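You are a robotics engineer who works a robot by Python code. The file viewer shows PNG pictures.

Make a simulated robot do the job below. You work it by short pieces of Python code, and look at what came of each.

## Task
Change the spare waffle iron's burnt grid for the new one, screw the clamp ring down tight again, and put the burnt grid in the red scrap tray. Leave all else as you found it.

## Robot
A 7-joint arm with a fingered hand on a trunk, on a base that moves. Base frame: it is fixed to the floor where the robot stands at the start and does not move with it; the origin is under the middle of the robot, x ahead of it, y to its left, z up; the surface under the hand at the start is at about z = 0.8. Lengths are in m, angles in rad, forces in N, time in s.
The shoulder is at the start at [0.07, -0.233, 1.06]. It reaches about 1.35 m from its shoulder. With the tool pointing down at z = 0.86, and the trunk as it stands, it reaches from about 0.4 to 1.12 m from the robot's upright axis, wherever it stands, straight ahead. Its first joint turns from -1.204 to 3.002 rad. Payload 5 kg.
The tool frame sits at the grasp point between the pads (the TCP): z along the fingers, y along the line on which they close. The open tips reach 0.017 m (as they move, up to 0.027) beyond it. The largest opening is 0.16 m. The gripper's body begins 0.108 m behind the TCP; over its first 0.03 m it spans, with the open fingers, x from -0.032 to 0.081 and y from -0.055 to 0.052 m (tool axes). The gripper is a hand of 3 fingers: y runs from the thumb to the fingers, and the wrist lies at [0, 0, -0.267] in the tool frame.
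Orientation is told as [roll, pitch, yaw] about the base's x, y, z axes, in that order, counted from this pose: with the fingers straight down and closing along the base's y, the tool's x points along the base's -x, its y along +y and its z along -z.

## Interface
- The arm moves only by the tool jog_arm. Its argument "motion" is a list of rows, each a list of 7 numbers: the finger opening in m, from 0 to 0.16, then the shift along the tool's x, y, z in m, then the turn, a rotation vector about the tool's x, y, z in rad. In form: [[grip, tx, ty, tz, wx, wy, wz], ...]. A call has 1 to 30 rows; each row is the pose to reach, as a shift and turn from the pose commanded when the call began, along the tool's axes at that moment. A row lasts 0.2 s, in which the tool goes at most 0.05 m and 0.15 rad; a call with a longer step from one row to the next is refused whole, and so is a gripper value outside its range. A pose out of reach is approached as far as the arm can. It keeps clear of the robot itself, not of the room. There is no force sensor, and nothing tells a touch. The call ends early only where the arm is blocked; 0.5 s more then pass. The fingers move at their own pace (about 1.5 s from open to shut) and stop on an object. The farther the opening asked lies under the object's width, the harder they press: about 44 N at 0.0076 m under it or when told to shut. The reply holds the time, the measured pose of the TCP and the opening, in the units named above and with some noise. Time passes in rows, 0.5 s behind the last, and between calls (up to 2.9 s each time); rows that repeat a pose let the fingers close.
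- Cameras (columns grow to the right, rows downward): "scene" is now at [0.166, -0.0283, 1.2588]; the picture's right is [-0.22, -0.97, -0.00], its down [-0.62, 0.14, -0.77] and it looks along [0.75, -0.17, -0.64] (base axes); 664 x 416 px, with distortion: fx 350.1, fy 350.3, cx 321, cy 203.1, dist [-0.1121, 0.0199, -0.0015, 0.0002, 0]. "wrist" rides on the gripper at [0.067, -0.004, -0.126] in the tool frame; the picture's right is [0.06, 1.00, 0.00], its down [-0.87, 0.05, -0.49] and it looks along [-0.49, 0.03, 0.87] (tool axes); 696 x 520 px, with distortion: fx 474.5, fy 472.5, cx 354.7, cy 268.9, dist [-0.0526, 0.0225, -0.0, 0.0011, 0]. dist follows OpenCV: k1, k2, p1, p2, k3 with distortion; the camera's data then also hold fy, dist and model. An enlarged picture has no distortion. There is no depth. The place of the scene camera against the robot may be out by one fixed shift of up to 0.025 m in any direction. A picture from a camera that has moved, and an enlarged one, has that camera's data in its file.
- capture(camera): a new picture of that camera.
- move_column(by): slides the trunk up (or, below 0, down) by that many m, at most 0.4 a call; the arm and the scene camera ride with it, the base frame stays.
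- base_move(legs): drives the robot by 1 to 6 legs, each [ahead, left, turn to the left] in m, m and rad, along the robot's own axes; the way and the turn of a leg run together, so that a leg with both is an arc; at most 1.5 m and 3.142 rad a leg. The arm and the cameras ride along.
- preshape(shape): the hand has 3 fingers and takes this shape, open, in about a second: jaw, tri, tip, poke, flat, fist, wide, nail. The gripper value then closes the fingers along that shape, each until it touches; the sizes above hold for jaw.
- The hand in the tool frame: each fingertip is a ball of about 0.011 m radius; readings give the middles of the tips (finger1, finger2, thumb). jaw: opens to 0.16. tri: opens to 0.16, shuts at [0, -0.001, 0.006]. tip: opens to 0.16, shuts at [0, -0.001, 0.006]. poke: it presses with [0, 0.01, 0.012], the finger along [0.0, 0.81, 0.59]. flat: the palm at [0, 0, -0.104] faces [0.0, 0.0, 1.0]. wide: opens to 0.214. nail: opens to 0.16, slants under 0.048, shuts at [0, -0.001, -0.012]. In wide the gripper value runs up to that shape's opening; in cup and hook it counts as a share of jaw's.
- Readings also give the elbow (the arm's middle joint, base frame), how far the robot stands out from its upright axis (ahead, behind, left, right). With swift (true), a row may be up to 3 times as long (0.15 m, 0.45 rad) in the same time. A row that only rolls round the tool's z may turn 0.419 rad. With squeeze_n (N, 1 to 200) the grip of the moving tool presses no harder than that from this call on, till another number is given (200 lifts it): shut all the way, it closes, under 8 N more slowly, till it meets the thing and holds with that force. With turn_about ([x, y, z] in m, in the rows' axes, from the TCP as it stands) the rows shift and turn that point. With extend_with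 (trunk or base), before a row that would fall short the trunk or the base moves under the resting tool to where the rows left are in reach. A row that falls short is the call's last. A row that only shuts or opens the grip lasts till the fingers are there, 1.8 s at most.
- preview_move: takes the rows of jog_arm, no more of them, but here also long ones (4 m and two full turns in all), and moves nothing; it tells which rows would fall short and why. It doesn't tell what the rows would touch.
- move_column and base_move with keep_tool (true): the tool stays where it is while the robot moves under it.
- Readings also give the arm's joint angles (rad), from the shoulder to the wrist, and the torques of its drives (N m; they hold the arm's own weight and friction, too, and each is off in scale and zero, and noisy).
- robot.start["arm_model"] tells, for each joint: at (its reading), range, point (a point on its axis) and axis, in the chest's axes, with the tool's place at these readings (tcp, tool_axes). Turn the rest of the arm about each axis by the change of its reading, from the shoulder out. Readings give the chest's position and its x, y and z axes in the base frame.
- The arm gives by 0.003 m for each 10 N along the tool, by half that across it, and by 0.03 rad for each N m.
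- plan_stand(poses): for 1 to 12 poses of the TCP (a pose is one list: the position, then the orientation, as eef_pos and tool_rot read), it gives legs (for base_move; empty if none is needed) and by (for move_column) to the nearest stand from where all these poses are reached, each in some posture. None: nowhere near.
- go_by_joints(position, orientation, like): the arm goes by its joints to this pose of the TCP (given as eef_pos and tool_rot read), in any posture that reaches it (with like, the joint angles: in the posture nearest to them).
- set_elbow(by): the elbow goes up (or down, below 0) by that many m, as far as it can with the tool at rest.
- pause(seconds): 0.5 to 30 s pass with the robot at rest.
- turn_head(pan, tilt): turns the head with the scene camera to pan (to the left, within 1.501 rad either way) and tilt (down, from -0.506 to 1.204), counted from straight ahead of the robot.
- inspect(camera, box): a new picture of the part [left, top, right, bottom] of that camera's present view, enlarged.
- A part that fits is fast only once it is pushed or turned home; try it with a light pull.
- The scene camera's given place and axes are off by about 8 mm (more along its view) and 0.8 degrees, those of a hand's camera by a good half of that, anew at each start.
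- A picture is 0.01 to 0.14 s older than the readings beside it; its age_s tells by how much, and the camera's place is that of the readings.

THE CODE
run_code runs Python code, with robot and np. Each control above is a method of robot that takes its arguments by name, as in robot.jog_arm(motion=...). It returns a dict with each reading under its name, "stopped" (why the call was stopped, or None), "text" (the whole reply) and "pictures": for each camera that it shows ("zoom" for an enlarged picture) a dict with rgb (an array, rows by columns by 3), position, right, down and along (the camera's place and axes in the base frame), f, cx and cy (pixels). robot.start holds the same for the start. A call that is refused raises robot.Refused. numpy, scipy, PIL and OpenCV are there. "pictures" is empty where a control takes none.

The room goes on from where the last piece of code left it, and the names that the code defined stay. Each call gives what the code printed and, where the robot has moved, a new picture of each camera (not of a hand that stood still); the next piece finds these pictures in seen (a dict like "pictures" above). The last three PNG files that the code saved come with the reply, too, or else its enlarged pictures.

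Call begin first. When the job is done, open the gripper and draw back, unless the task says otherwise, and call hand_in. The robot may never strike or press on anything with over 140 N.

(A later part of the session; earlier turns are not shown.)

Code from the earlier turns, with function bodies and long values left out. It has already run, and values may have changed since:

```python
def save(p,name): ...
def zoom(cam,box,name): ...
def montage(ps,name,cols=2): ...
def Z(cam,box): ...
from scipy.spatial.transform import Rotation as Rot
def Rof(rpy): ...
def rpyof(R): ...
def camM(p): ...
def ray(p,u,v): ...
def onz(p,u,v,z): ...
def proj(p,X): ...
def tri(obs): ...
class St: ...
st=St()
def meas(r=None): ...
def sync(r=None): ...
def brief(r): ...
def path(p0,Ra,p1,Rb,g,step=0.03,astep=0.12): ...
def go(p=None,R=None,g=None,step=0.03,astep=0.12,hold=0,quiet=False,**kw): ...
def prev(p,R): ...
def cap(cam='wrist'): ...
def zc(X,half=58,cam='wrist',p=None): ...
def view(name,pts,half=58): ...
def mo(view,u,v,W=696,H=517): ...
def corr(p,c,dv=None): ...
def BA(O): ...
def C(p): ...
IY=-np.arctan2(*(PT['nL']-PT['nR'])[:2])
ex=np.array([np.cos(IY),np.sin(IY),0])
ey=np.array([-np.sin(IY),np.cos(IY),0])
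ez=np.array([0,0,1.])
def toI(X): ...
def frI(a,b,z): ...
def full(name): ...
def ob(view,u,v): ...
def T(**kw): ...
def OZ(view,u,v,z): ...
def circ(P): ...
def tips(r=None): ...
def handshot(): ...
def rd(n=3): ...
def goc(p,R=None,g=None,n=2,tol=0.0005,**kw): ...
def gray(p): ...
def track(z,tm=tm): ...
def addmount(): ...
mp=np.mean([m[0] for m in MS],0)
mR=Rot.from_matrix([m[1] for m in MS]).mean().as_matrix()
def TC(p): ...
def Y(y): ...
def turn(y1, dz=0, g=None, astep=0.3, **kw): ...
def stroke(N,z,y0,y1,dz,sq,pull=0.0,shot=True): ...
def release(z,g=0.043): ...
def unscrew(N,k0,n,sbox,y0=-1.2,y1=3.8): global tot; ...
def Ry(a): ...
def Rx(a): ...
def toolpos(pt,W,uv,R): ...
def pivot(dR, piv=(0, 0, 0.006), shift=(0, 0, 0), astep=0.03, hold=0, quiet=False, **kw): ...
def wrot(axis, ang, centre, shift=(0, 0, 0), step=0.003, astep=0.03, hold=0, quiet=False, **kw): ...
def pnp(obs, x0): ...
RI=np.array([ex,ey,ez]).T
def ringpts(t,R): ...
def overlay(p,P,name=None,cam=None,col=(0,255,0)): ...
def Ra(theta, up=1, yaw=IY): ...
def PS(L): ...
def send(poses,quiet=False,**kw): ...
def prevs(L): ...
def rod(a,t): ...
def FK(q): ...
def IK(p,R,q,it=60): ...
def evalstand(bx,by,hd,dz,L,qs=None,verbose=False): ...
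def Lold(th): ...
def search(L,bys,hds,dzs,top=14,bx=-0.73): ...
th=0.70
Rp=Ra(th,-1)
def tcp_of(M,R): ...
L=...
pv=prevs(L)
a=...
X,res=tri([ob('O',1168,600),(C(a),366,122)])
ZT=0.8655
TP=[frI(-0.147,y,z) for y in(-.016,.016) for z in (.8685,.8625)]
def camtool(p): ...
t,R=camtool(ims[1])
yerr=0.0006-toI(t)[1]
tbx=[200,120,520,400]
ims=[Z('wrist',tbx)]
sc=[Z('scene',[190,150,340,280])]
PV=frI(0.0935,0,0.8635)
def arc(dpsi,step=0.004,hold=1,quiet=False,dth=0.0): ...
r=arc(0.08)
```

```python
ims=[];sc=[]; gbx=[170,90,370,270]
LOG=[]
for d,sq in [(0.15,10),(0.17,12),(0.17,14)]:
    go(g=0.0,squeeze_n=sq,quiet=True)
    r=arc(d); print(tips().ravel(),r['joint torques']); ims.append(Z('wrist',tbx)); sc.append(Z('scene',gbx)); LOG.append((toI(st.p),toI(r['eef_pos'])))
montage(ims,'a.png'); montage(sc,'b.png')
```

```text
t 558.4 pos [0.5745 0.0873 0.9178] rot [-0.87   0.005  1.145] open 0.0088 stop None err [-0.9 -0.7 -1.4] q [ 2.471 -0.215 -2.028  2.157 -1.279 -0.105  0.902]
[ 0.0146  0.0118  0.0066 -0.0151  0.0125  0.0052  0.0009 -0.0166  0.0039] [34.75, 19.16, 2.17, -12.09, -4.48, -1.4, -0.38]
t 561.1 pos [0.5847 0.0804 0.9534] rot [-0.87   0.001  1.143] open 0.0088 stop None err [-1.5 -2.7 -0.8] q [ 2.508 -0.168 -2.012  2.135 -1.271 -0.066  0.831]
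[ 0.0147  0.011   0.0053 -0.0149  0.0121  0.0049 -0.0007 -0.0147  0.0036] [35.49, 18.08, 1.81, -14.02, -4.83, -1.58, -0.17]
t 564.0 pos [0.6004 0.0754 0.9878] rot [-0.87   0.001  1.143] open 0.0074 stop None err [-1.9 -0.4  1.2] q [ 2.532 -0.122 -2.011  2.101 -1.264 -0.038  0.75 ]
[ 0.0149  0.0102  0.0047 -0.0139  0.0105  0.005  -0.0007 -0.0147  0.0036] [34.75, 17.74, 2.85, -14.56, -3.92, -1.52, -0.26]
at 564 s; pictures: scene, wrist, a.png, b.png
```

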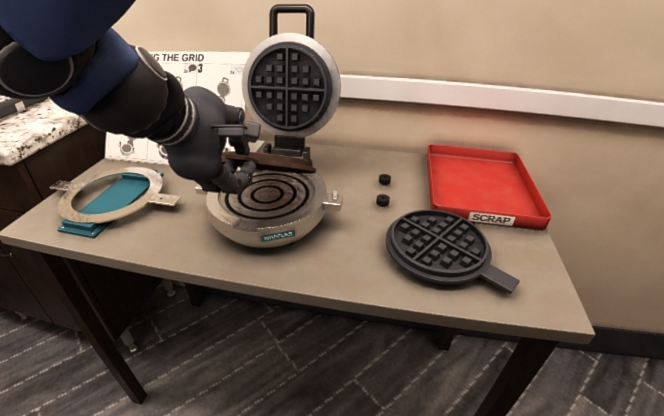

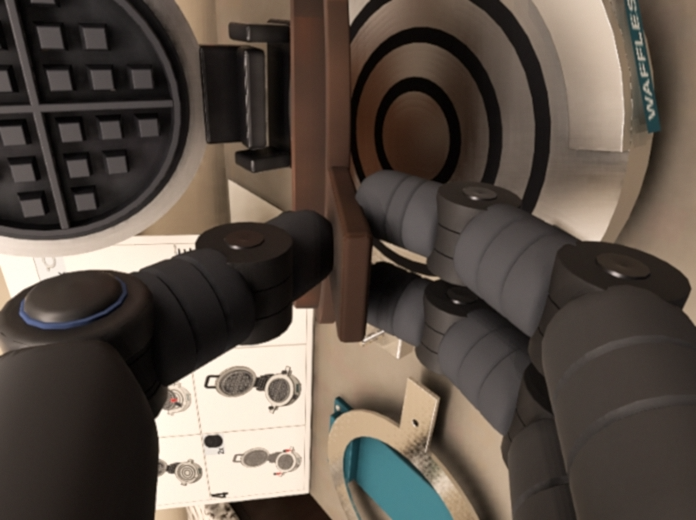

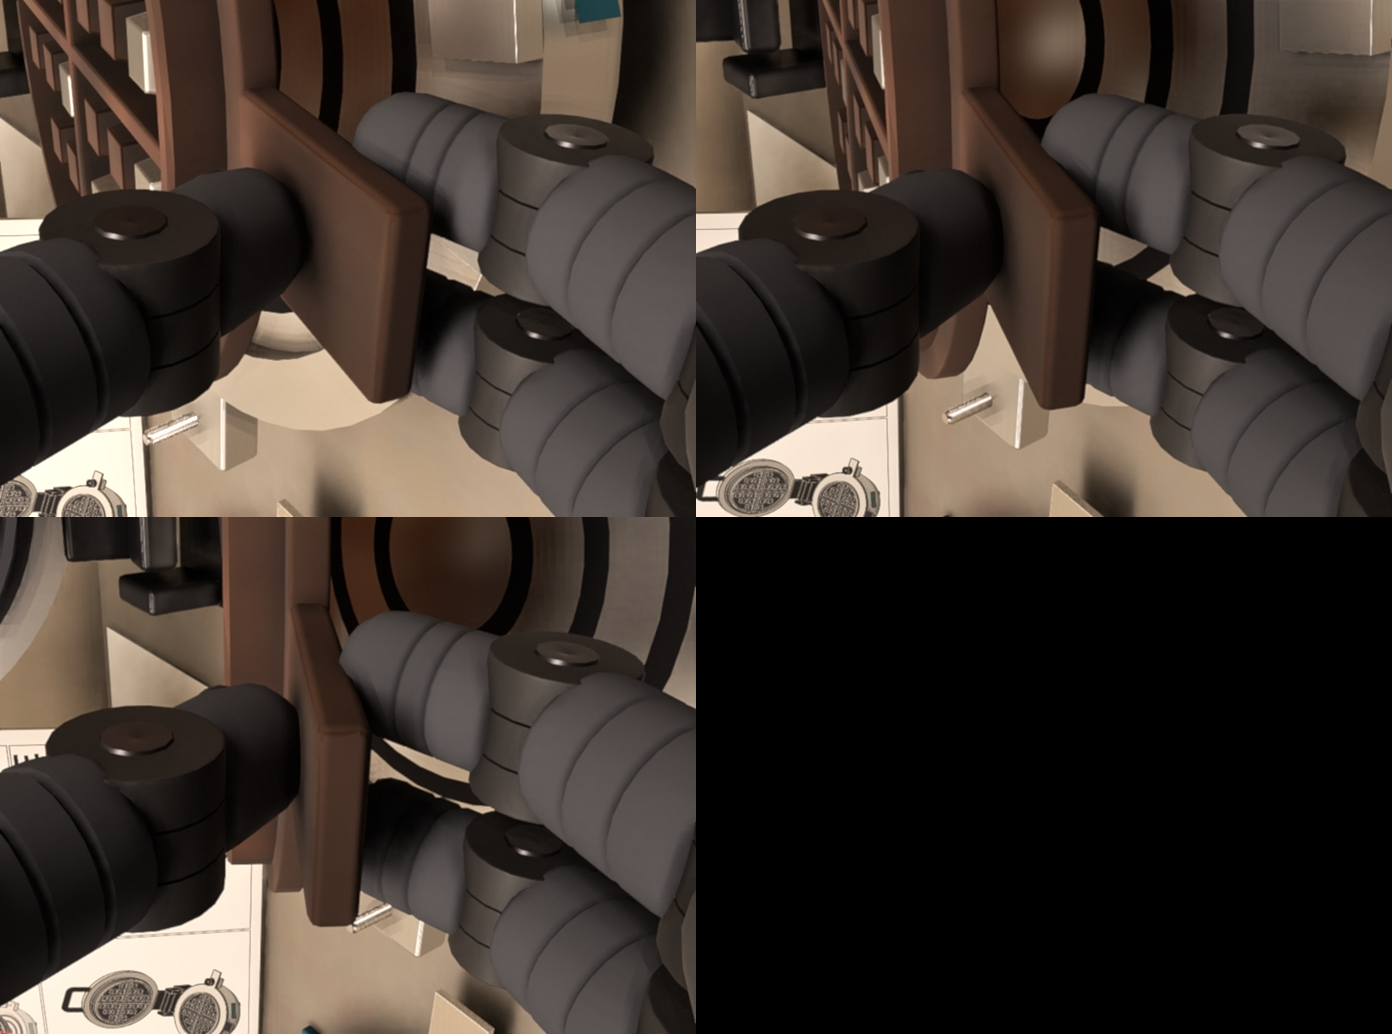

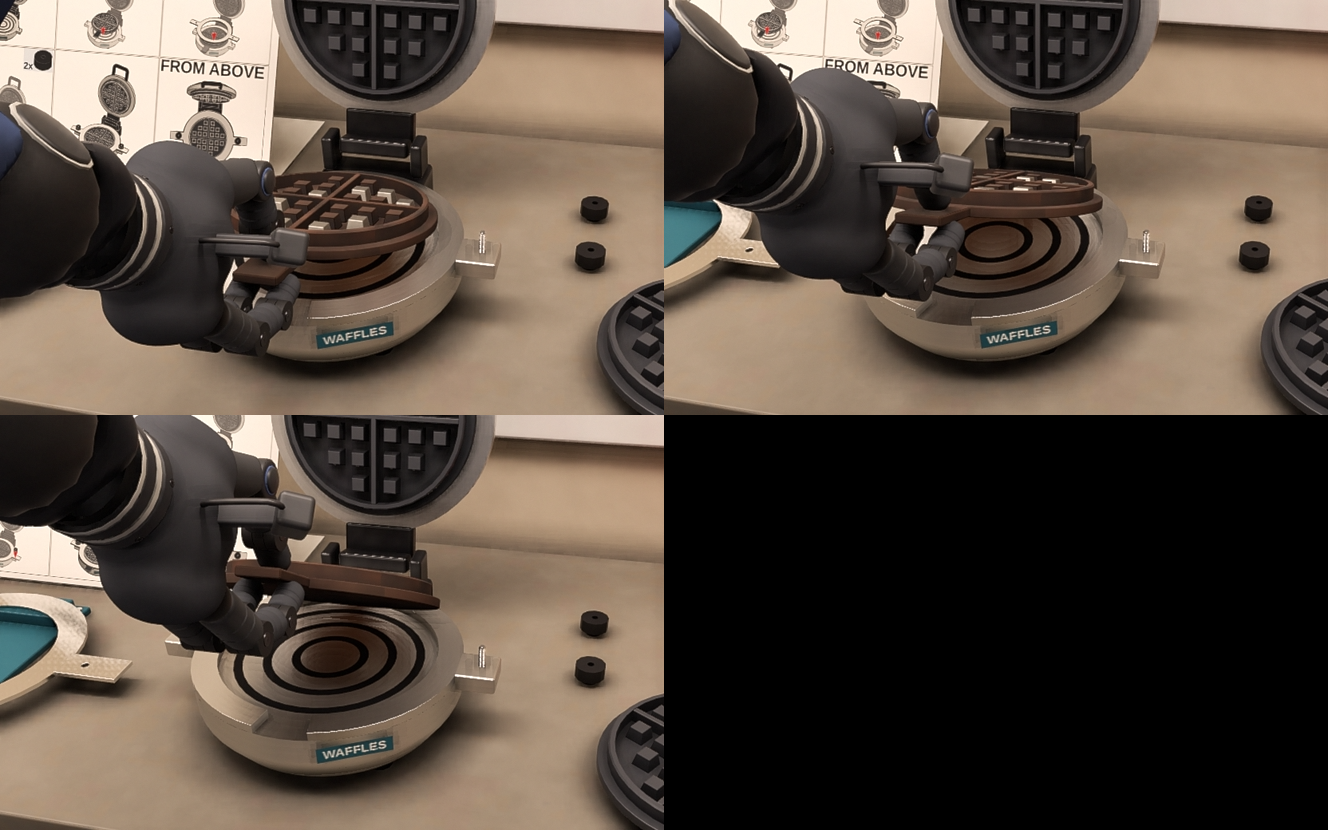

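```python
def tabpose(z,uvs,psi):
    c=TC(z); model=[(-0.147,-0.016,0),(-0.147,0.016,0),(-0.147,-0.016,-0.0065),(-0.092,-0.016,0),(-0.092,-0.016,-0.0065)]
    obs=[(c,m,uv,1) for m,uv in zip(model,uvs) if uv is not None]
    Rw=Rot.from_rotvec(ey*psi).as_matrix()@RI; R_=Rp.T@Rw
    t,R,res=pnp(obs,(R_@np.array([0.124,0,0]),R_))
    # finger ball centres in the grid's frame
    return t,R,res
for k,(uvs,psi,tp) in enumerate([([(391,215),(375,402),(430,205),(241,93),(277,88)],0.23,[0.0146,0.0118,0.0066,-0.0151,0.0125,0.0052,0.0009,-0.0166,0.0039]),
   ([(1056-696,219),(1043-696,408),(1095-696,211),(965-696,91),(997-696,88)],0.40,[0.0147,0.011,0.0053,-0.0149,0.0121,0.0049,-0.0007,-0.0147,0.0036]),
   ([(324,735-517),(310,925-517),(366,728-517),(296,606-517),(326,604-517)],0.57,[0.0149,0.0102,0.0047,-0.0139,0.0105,0.005,-0.0007,-0.0147,0.0036])]):
    t,R,res=tabpose(ims[k],uvs,psi); print(res); print(((np.array(tp).reshape(3,3)-t)@R)*1000); 
    print('grid rot in I',Rot.from_matrix(RI.T@Rp@R).as_euler('xyz'))
```

```text
[-1.1 -1.1  0.4 -0.   0.9  1.3  1.6 -0.7 -1.8  0.6]
[[-125.4376  -13.834   -15.7011]
 [-126.9576   15.8598  -14.9913]
 [-115.1956   -0.7935   11.2542]]
grid rot in I [-0.0237  0.2388  0.0016]
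[-3.3 -1.4  0.3 -0.9  3.3  2.  -1.1 -0.3  0.7  0.7]
[[-124.0128  -14.0045  -15.2507]
 [-124.7033   15.6105  -15.3114]
 [-118.423     0.6389   10.3396]]
grid rot in I [-0.0298  0.4152  0.0001]
[-3.5 -3.3  1.  -0.9  3.   3.8 -2.5 -1.1  2.   1.6]
[[-121.9396  -14.0677  -15.037 ]
 [-121.665    14.7338  -15.1546]
 [-120.3633    1.3476    9.9523]]
grid rot in I [-0.0072  0.5928  0.0004]
at 564 s; pictures: none, as the robot has not moved
```

```python
ims=[];sc=[]
r=arc(0.12,quiet=True); r=go(g=0.0,squeeze_n=28,hold=3); print(tips().ravel(),r['joint torques'])
r=arc(0.1); print(tips().ravel(),r['joint torques']); ims.append(Z('wrist',tbx)); sc.append(Z('scene',[170,60,370,260]))
r=go(st.p+0.03*ez,step=0.004,hold=1); print(tips().ravel(),r['joint torques']); ims.append(Z('wrist',tbx)); sc.append(Z('scene',[170,60,370,260]))
r=robot.pause(seconds=3); st.last=r; print(tips().ravel(),r['joint torques']); ims.append(Z('wrist',tbx)); sc.append(Z('scene',[170,60,370,260]))
print(toI(st.p))
montage(ims,'a.png'); montage(sc,'b.png')
```

```text
t 566.8 pos [0.615  0.0677 1.0089] rot [-0.868  0.001  1.143] open 0.0083 stop None err [-1.6 -1.6  1.4] q [ 2.539 -0.093 -2.012  2.07  -1.262 -0.024  0.691]
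[ 0.0142  0.0087  0.0046 -0.0149  0.0102  0.0042 -0.0007 -0.0147  0.0036] [35.49, 15.96, 2.73, -14.88, -3.89, -1.47, -0.12]
t 568.3 pos [0.6293 0.0604 1.0231] rot [-0.868 -0.001  1.141] open 0.0084 stop None err [-0.8 -2.7 -0.2] q [ 2.55  -0.075 -2.023  2.044 -1.25  -0.014  0.646]
[ 0.0142  0.0087  0.0046 -0.0149  0.0102  0.0042 -0.0007 -0.0147  0.0036] [35.71, 16.37, 3.11, -16.77, -3.74, -1.77, -0.28]
t 570.5 pos [0.6317 0.0621 1.0519] rot [-0.872  0.003  1.145] open 0.0064 stop None err [ 1.6 -1.  -1.4] q [ 2.576 -0.056 -2.002  2.021 -1.264  0.019  0.602]
[ 0.0142  0.0087  0.0046 -0.0142  0.0105  0.0047 -0.0001 -0.0157  0.0048] [36.97, 16.56, 5.59, -18.66, -4.1, -2.04, -0.36]
[ 0.0142  0.0087  0.0046 -0.0142  0.0105  0.0047 -0.0001 -0.0157  0.0048] [38.98, 16.38, 4.36, -18.41, -4.26, -2.32, -0.14]
[-0.0613  0.0024  1.0533]
at 573 s; pictures: scene, wrist, a.png, b.png
```

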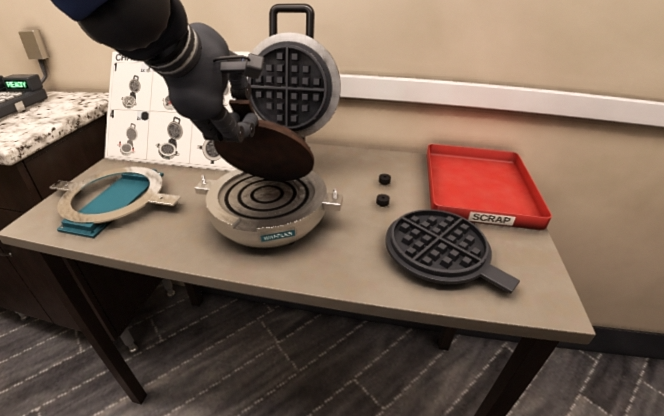

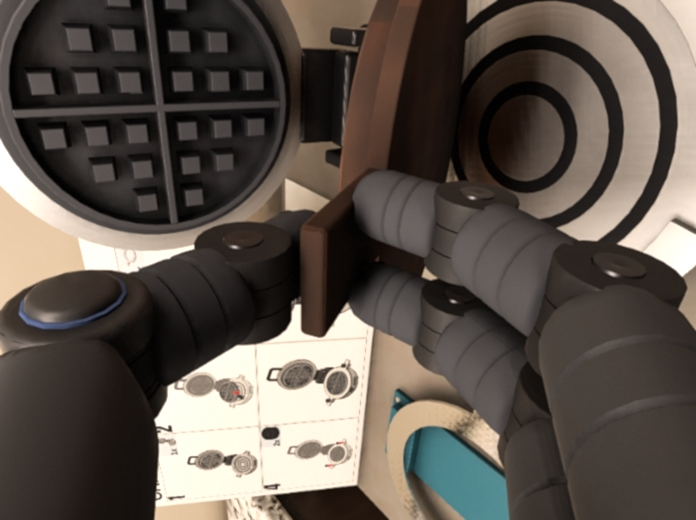

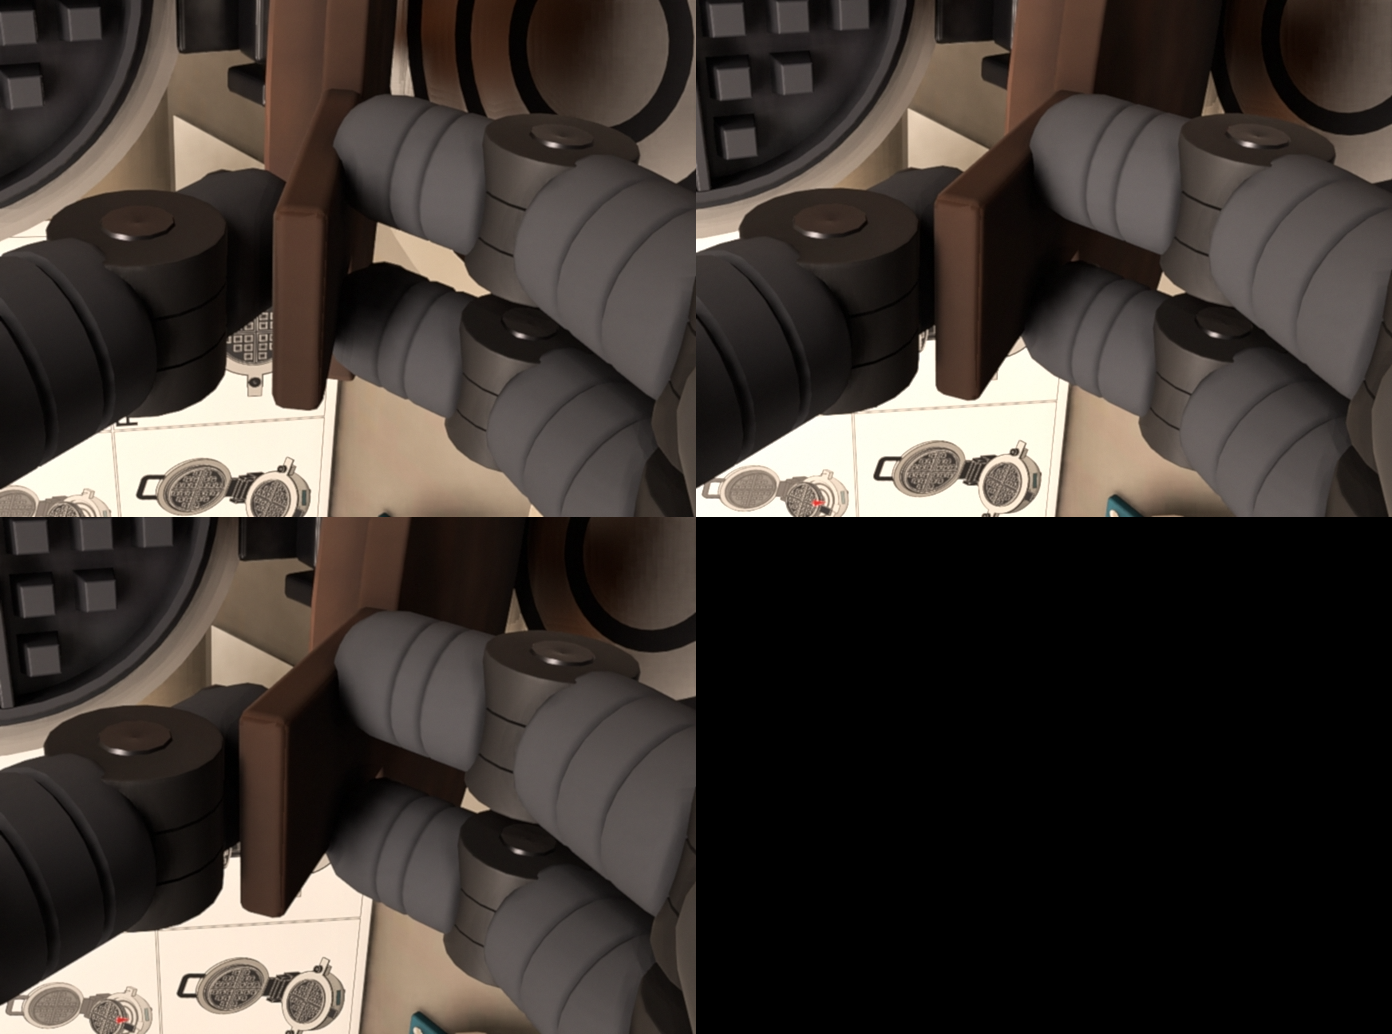

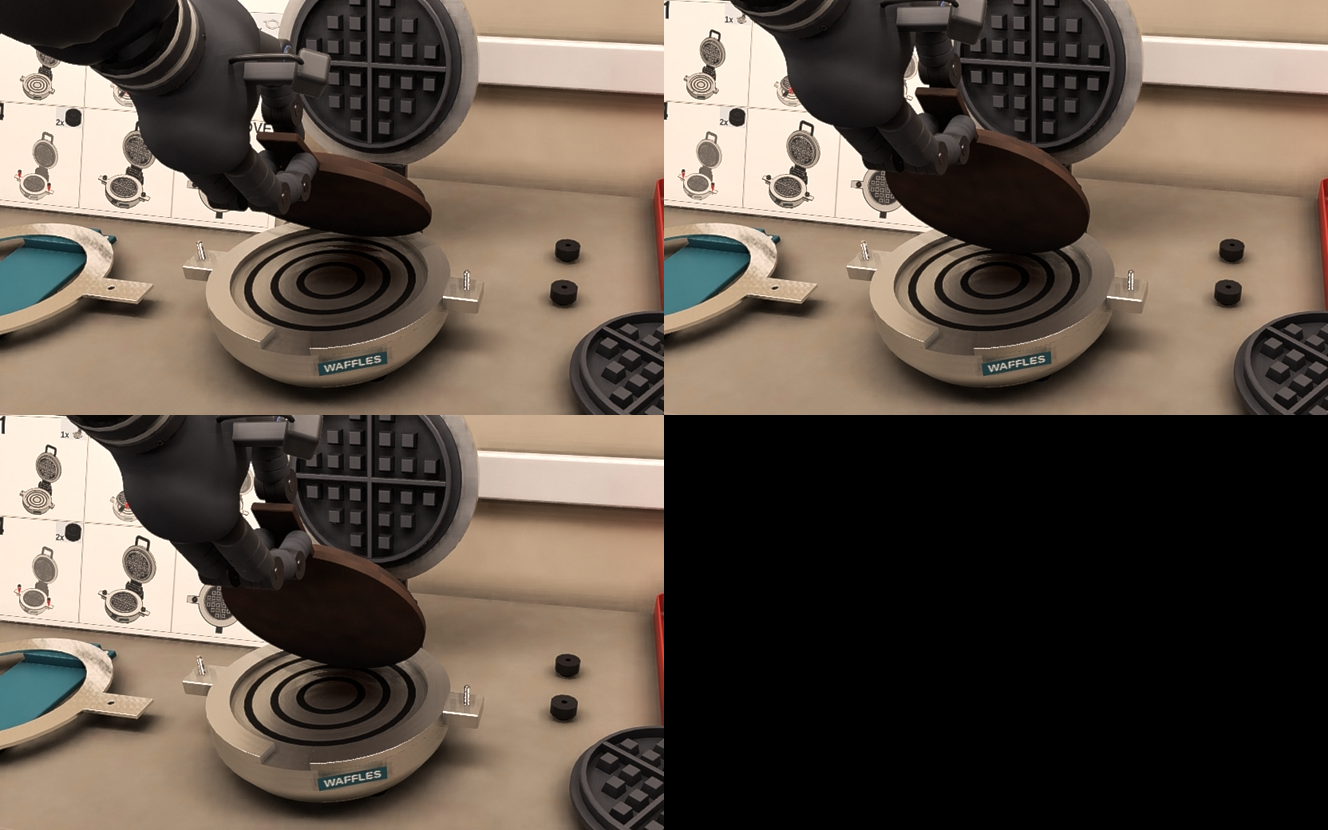

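```python
print(st.p, toI(st.p), st.g, rpyof(st.R))
```

```text
[0.6301 0.0631 1.0533] [-0.0613  0.0024  1.0533] 0.0 [-0.8708  0.      1.1441]
at 573 s; pictures: none, as the robot has not moved
```

```python
w=cap('wrist'); s=cap('scene')
a=Z('wrist',tbx); b=zc(frI(0,0,0.95),half=110,cam='scene',p=s)
montage([w,s,a,b],'m.png')
print(tbx)
```

```text
[200, 120, 520, 400]
at 573 s; pictures: m.png
```

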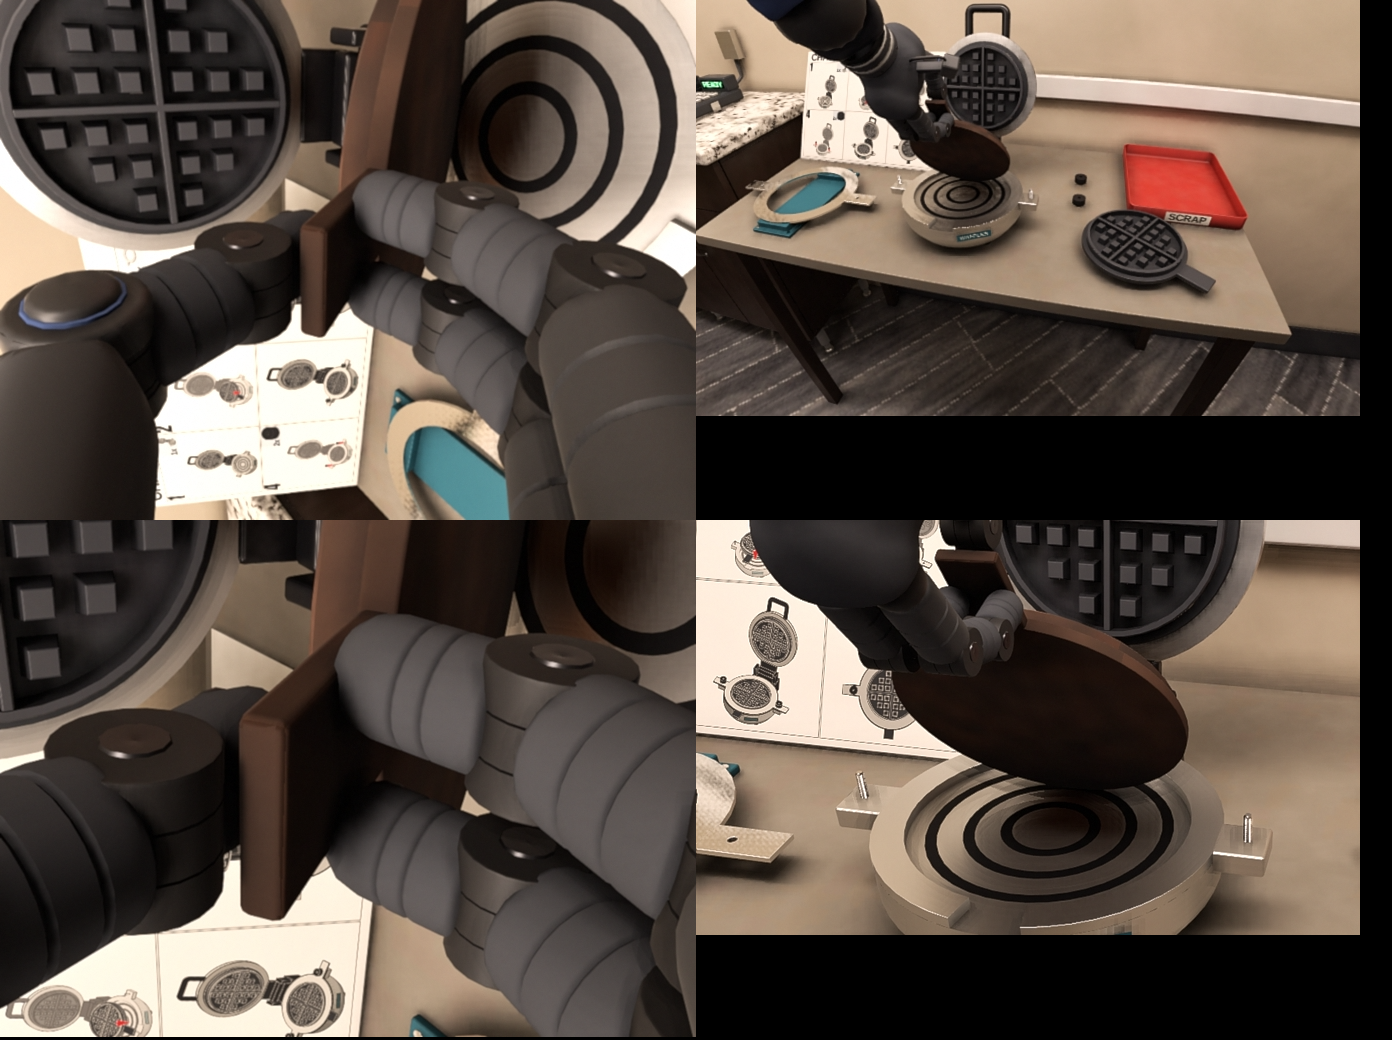

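```python
L=[]
for k in range(2):
    r=go(st.p+[0,0,0.01],step=0.003,hold=2)
    L+= [Z('wrist',tbx), zc(frI(0,0,0.95),half=110,cam='scene',p=s)]
    print(r['joint torques'])
montage(L,'m.png')
```

```text
t 575.1 pos [0.6295 0.0622 1.0617] rot [-0.868  0.006  1.143] open 0.0067 stop None err [-0.6 -0.9 -1.6] q [ 2.585 -0.049 -1.997  2.012 -1.264  0.035  0.585]
[40.11, 17.02, 4.88, -19.08, -4.37, -2.65, -0.35]
t 576.4 pos [0.6313 0.0625 1.0742] rot [-0.867  0.003  1.143] open 0.0068 stop None err [ 1.2 -0.6  0.9] q [ 2.597 -0.04  -1.99   2.002 -1.267  0.051  0.565]
[39.03, 16.49, 5.22, -21.64, -4.28, -2.63, -0.04]
at 576 s; pictures: scene, wrist, m.png
```

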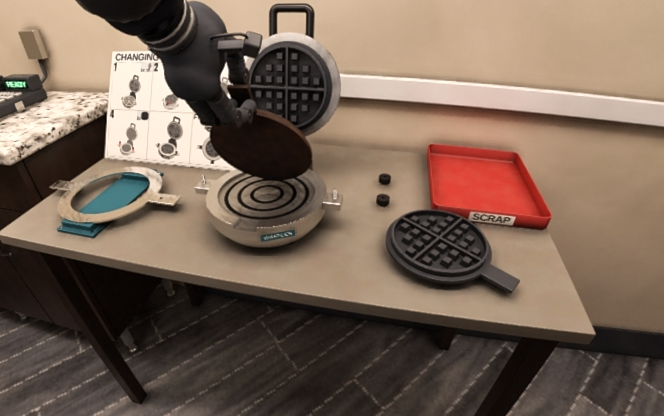

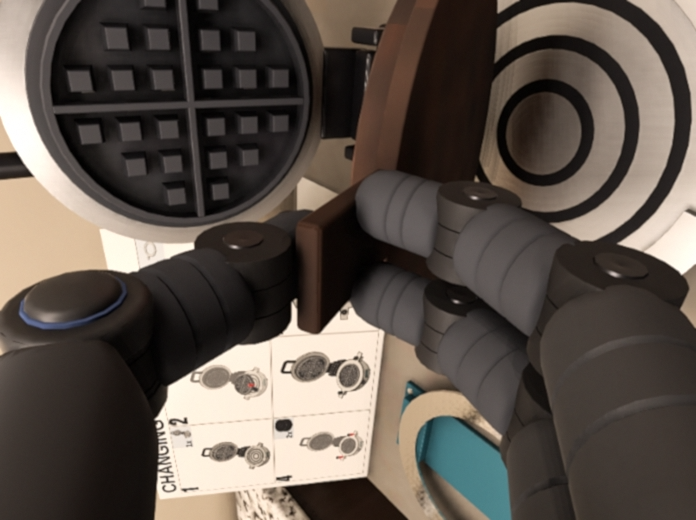

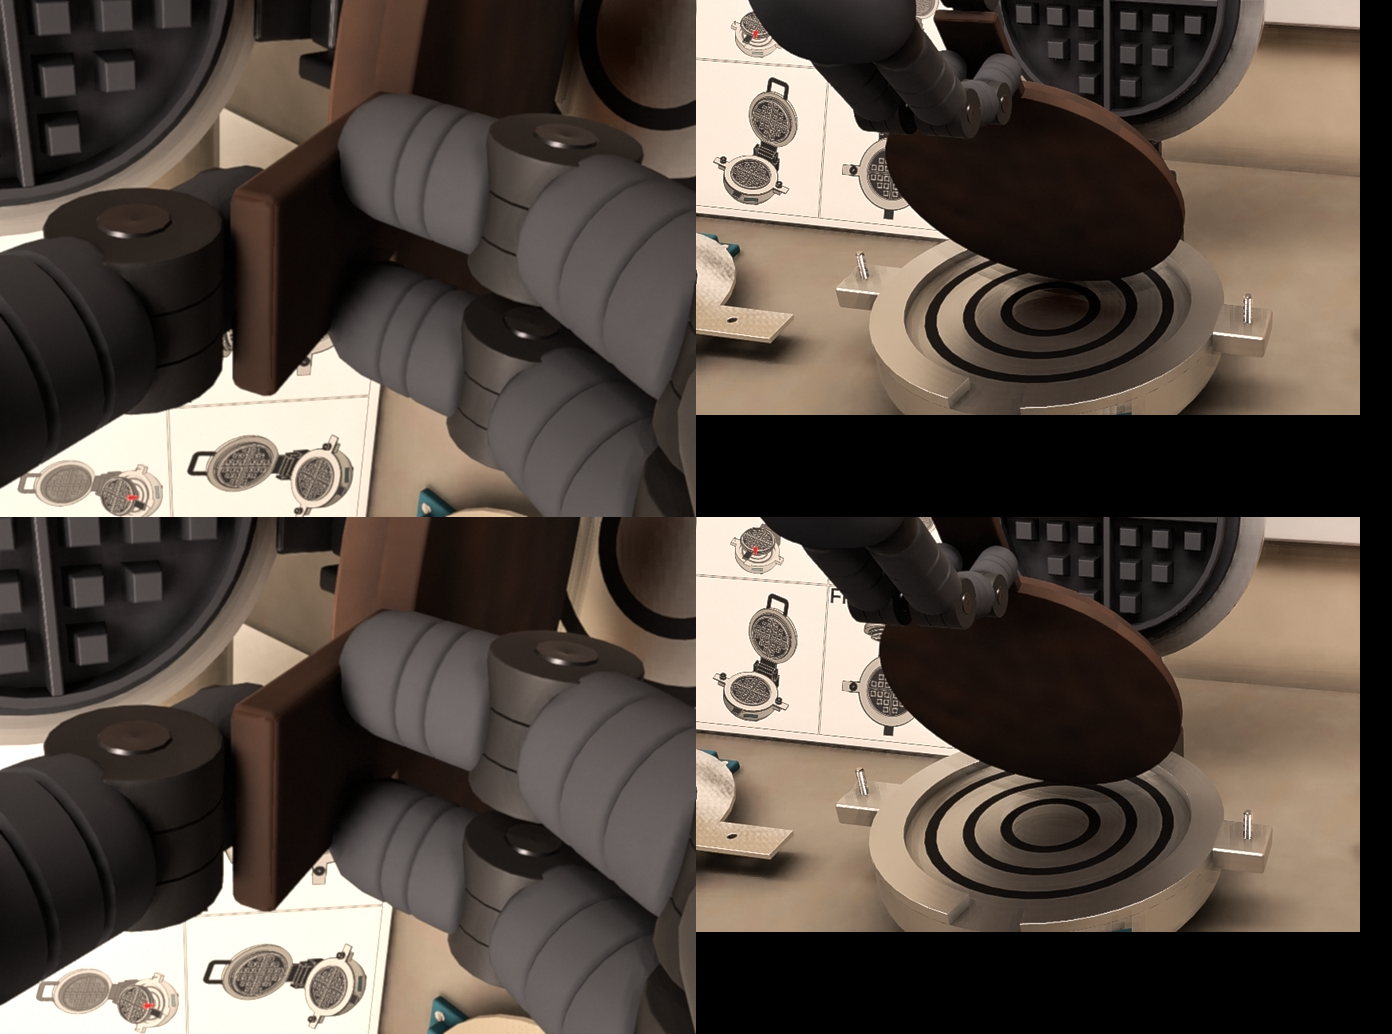

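```python
r=go(st.p+[0,0,0.025],step=0.004,hold=1)
L=[Z('wrist',tbx), zc(frI(0,0,0.97),half=110,cam='scene',p=s)]
r=robot.pause(seconds=4); print(r['opening'])
L+=[Z('wrist',tbx), zc(frI(0,0,0.97),half=110,cam='scene',p=s)]
montage(L,'m.png')
print(toI(st.p))
Rt=Ra(0.70,-1,IY+np.pi/2)
print(prevs([(frI(-0.0613,-0.25,1.10),Rp),(frI(-0.0,-0.35,1.10),Ra(0.70,-1,IY+np.pi/4)),(frI(0.2,-0.48,1.10),Rt),(frI(0.2,-0.50,1.0),Rt),(frI(0.2,-0.59,0.85),Rt)]))
```

```text
t 578.1 pos [0.6312 0.0638 1.0975] rot [-0.867  0.003  1.143] open 0.007 stop None err [ 1.1  0.7 -0.8] q [ 2.62  -0.026 -1.977  1.983 -1.274  0.082  0.531]
0.007
[-0.0613  0.0024  1.0983]
every row is in reach
fingertips at the last pose, as now bent (base frame): [[0.634, -0.595, 0.84], [0.607, -0.582, 0.84], [0.627, -0.573, 0.861]]
at 582 s; pictures: scene, wrist, m.png
```

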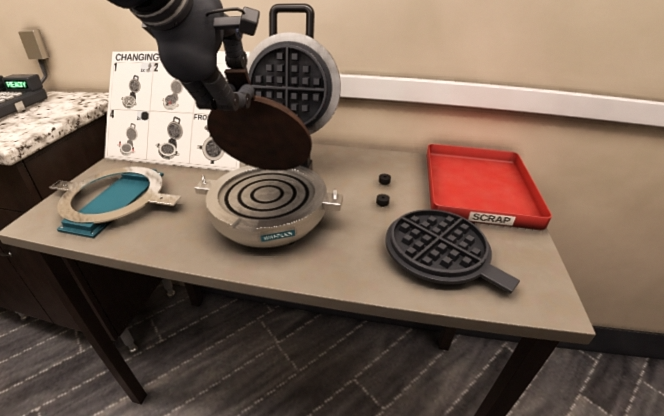

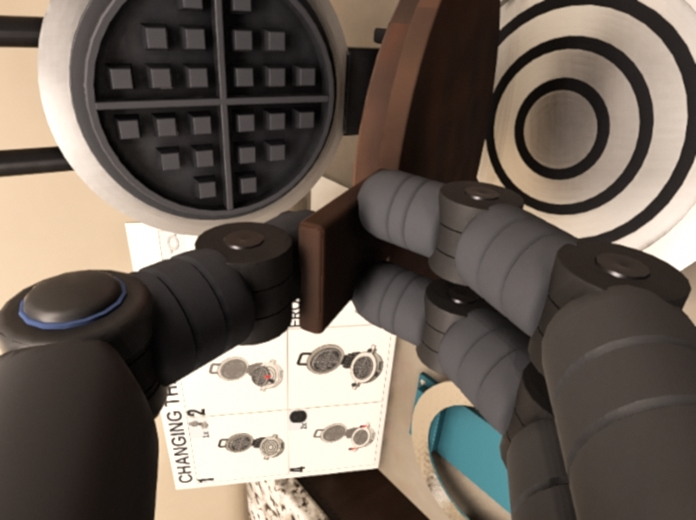

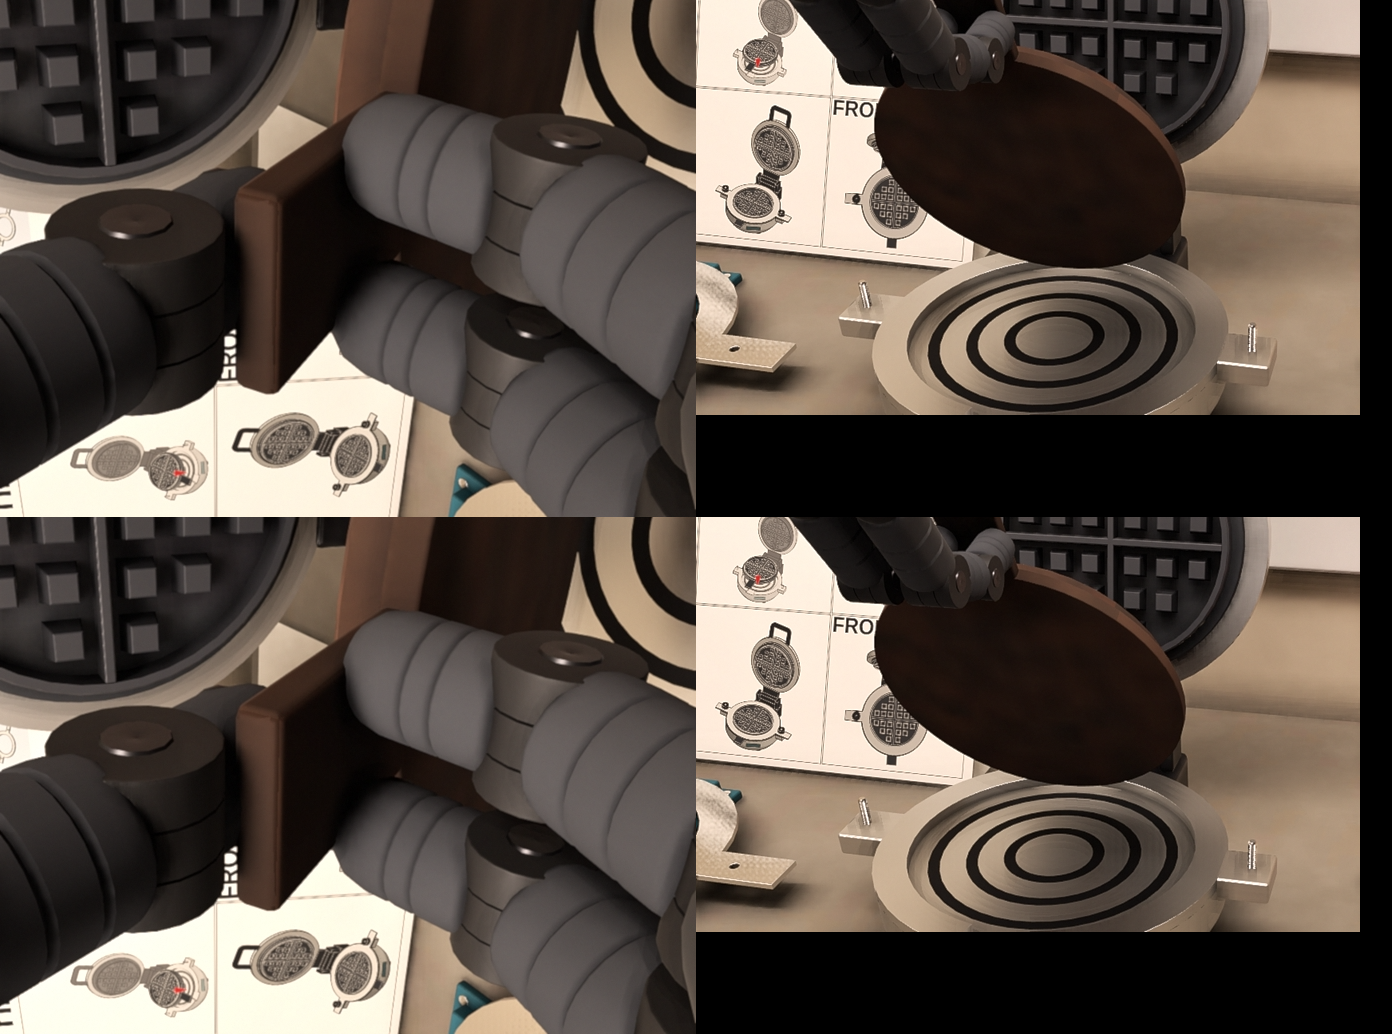

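```python
r=go(frI(-0.075,-0.10,1.105),step=0.008,hold=1)
a=Z('wrist',tbx)
r=go(frI(-0.085,-0.22,1.105),step=0.008,hold=1)
b=Z('wrist',tbx)
c=Z('scene',[100,45,250,170])
montage([a,b],'m.png'); save(c,'c.png')
```

```text
t 585.3 pos [ 0.574  -0.0238  1.105 ] rot [-0.868  0.005  1.144] open 0.0061 stop None err [-1.3  0.6  0. ] q [ 2.676  0.136 -1.986  2.182 -1.274  0.059  0.555]
t 589.2 pos [ 0.5158 -0.1309  1.1037] rot [-0.868  0.005  1.144] open 0.0069 stop None err [-0.7 -1.4 -1.3] q [ 2.738  0.347 -2.023  2.377 -1.283  0.028  0.52 ]
at 589 s; pictures: scene, wrist, m.png, c.png
```

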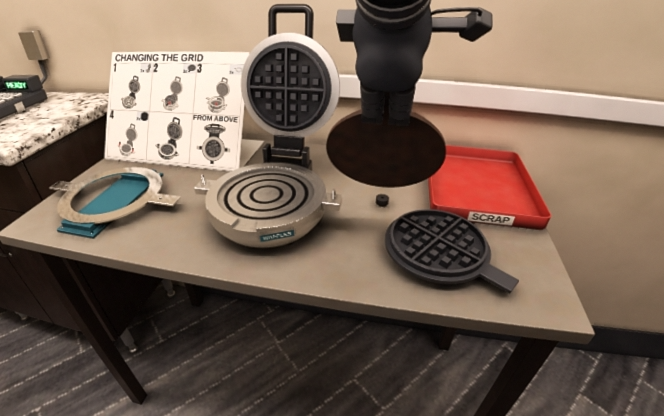

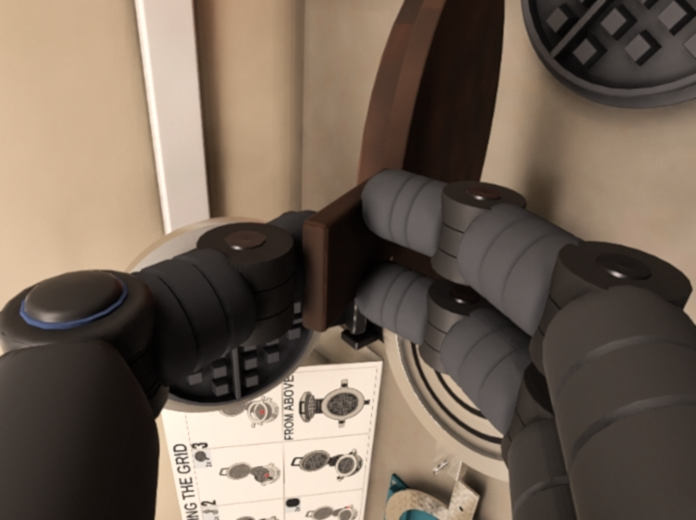

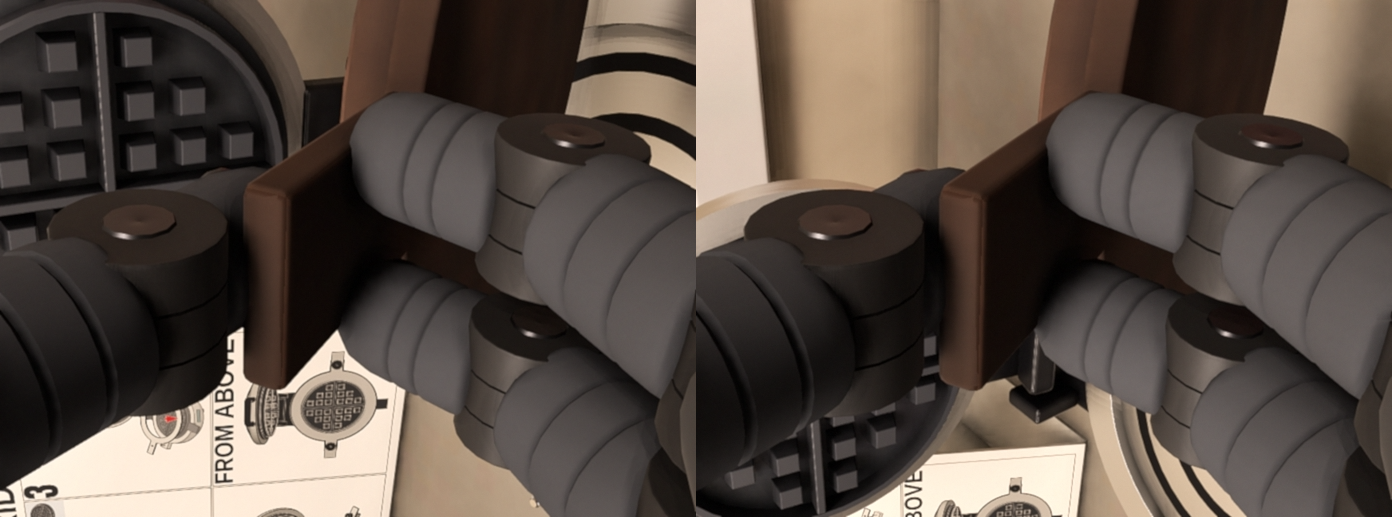

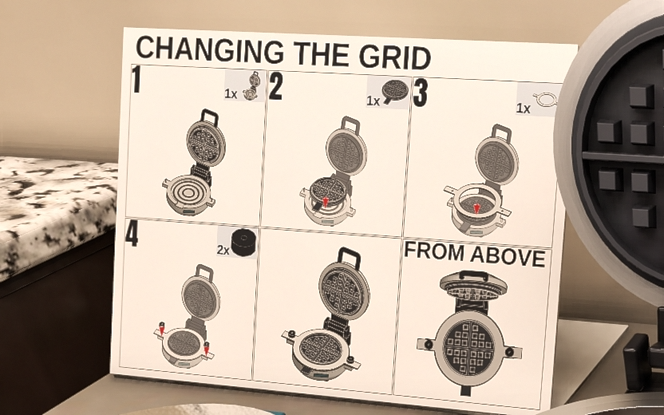

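```python
Rs=Ra(1.0,-1,IY); Rs2=Ra(1.0,-1,IY+np.pi/2); Rt=Ra(0.70,-1,IY+np.pi/2)
print(prevs([(frI(-0.06,-0.24,1.115),Rs),(frI(0.05,-0.36,1.115),Ra(1.0,-1,IY+0.4)),(frI(0.15,-0.42,1.115),Ra(1.0,-1,IY+1.0)),(frI(0.25,-0.45,1.115),Rs2),(frI(0.25,-0.50,1.0),Rt),(frI(0.25,-0.57,0.93),Rt),(frI(0.25,-0.60,0.843),Rt),(frI(0.25,-0.66,0.835),Rt)]))
r=go(frI(-0.06,-0.24,1.115),Rs,step=0.006,astep=0.03,hold=1)
a=Z('wrist',tbx); save(a,'m.png')
```

```text
every row is in reach
fingertips at the last pose, as now bent (base frame): [[0.651, -0.679, 0.824], [0.624, -0.667, 0.824], [0.644, -0.659, 0.845]]
t 591.7 pos [ 0.5315 -0.1576  1.1151] rot [-0.572  0.002  1.145] open 0.0074 stop None err [0.5 0.4 0.1] q [ 2.7    0.466 -2.047  2.187 -1.244  0.304  0.237]
at 592 s; pictures: scene, wrist, m.png
```

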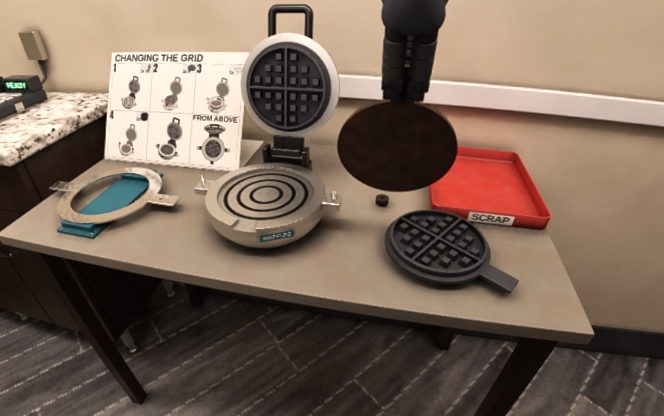

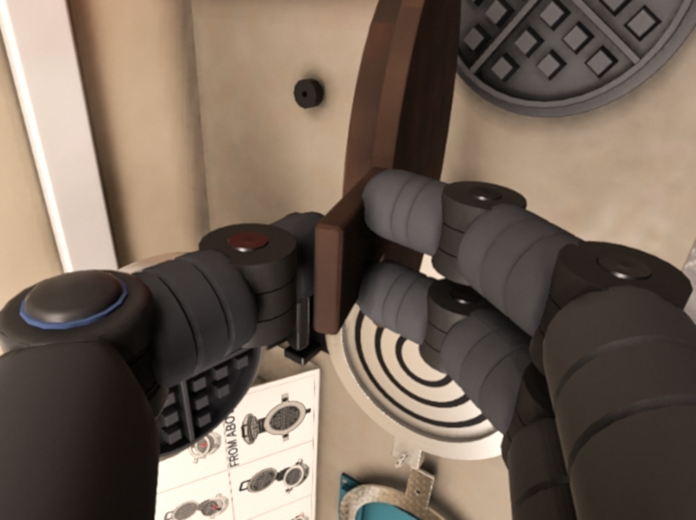

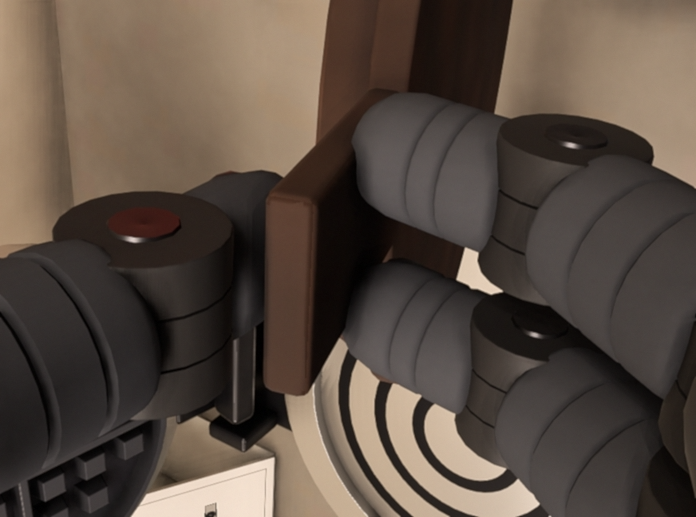

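```python
r=go(frI(0.05,-0.36,1.11),Ra(1.0,-1,IY+0.4),step=0.008,astep=0.04,hold=1); a=Z('wrist',tbx)
r=go(frI(0.15,-0.42,1.10),Ra(1.0,-1,IY+1.0),step=0.008,astep=0.04,hold=1); b=Z('wrist',tbx)
r=go(frI(0.24,-0.47,1.08),Rs2,step=0.008,astep=0.04,hold=2); c=Z('wrist',tbx)
s=cap('scene'); d=zc(frI(0.22,-0.45,0.9),half=100,cam='scene',p=s)
montage([a,b,c,d],'m.png')
```

```text
t 596.4 pos [ 0.5803 -0.3124  1.1106] rot [-0.571  0.006  1.542] open 0.0071 stop None err [-1.2  0.4  0.6] q [ 2.621  0.827 -2.115  2.08  -1.176  0.229 -0.518]
t 599.9 pos [ 0.6478 -0.4107  1.1004] rot [-0.571  0.004  2.138] open 0.0064 stop None err [ 0.1 -1.9  0.4] q [ 2.473  0.949 -2.124  1.749 -1.07   0.501 -1.412]
t 603.5 pos [ 0.7087 -0.4939  1.0824] rot [-0.57   0.     2.714] open 0.0064 stop None err [-0.2 -2.3  2.4] q [ 2.332  0.749 -2.271  1.213 -1.189  1.    -2.34 ]
at 604 s; pictures: scene, wrist, m.png
```

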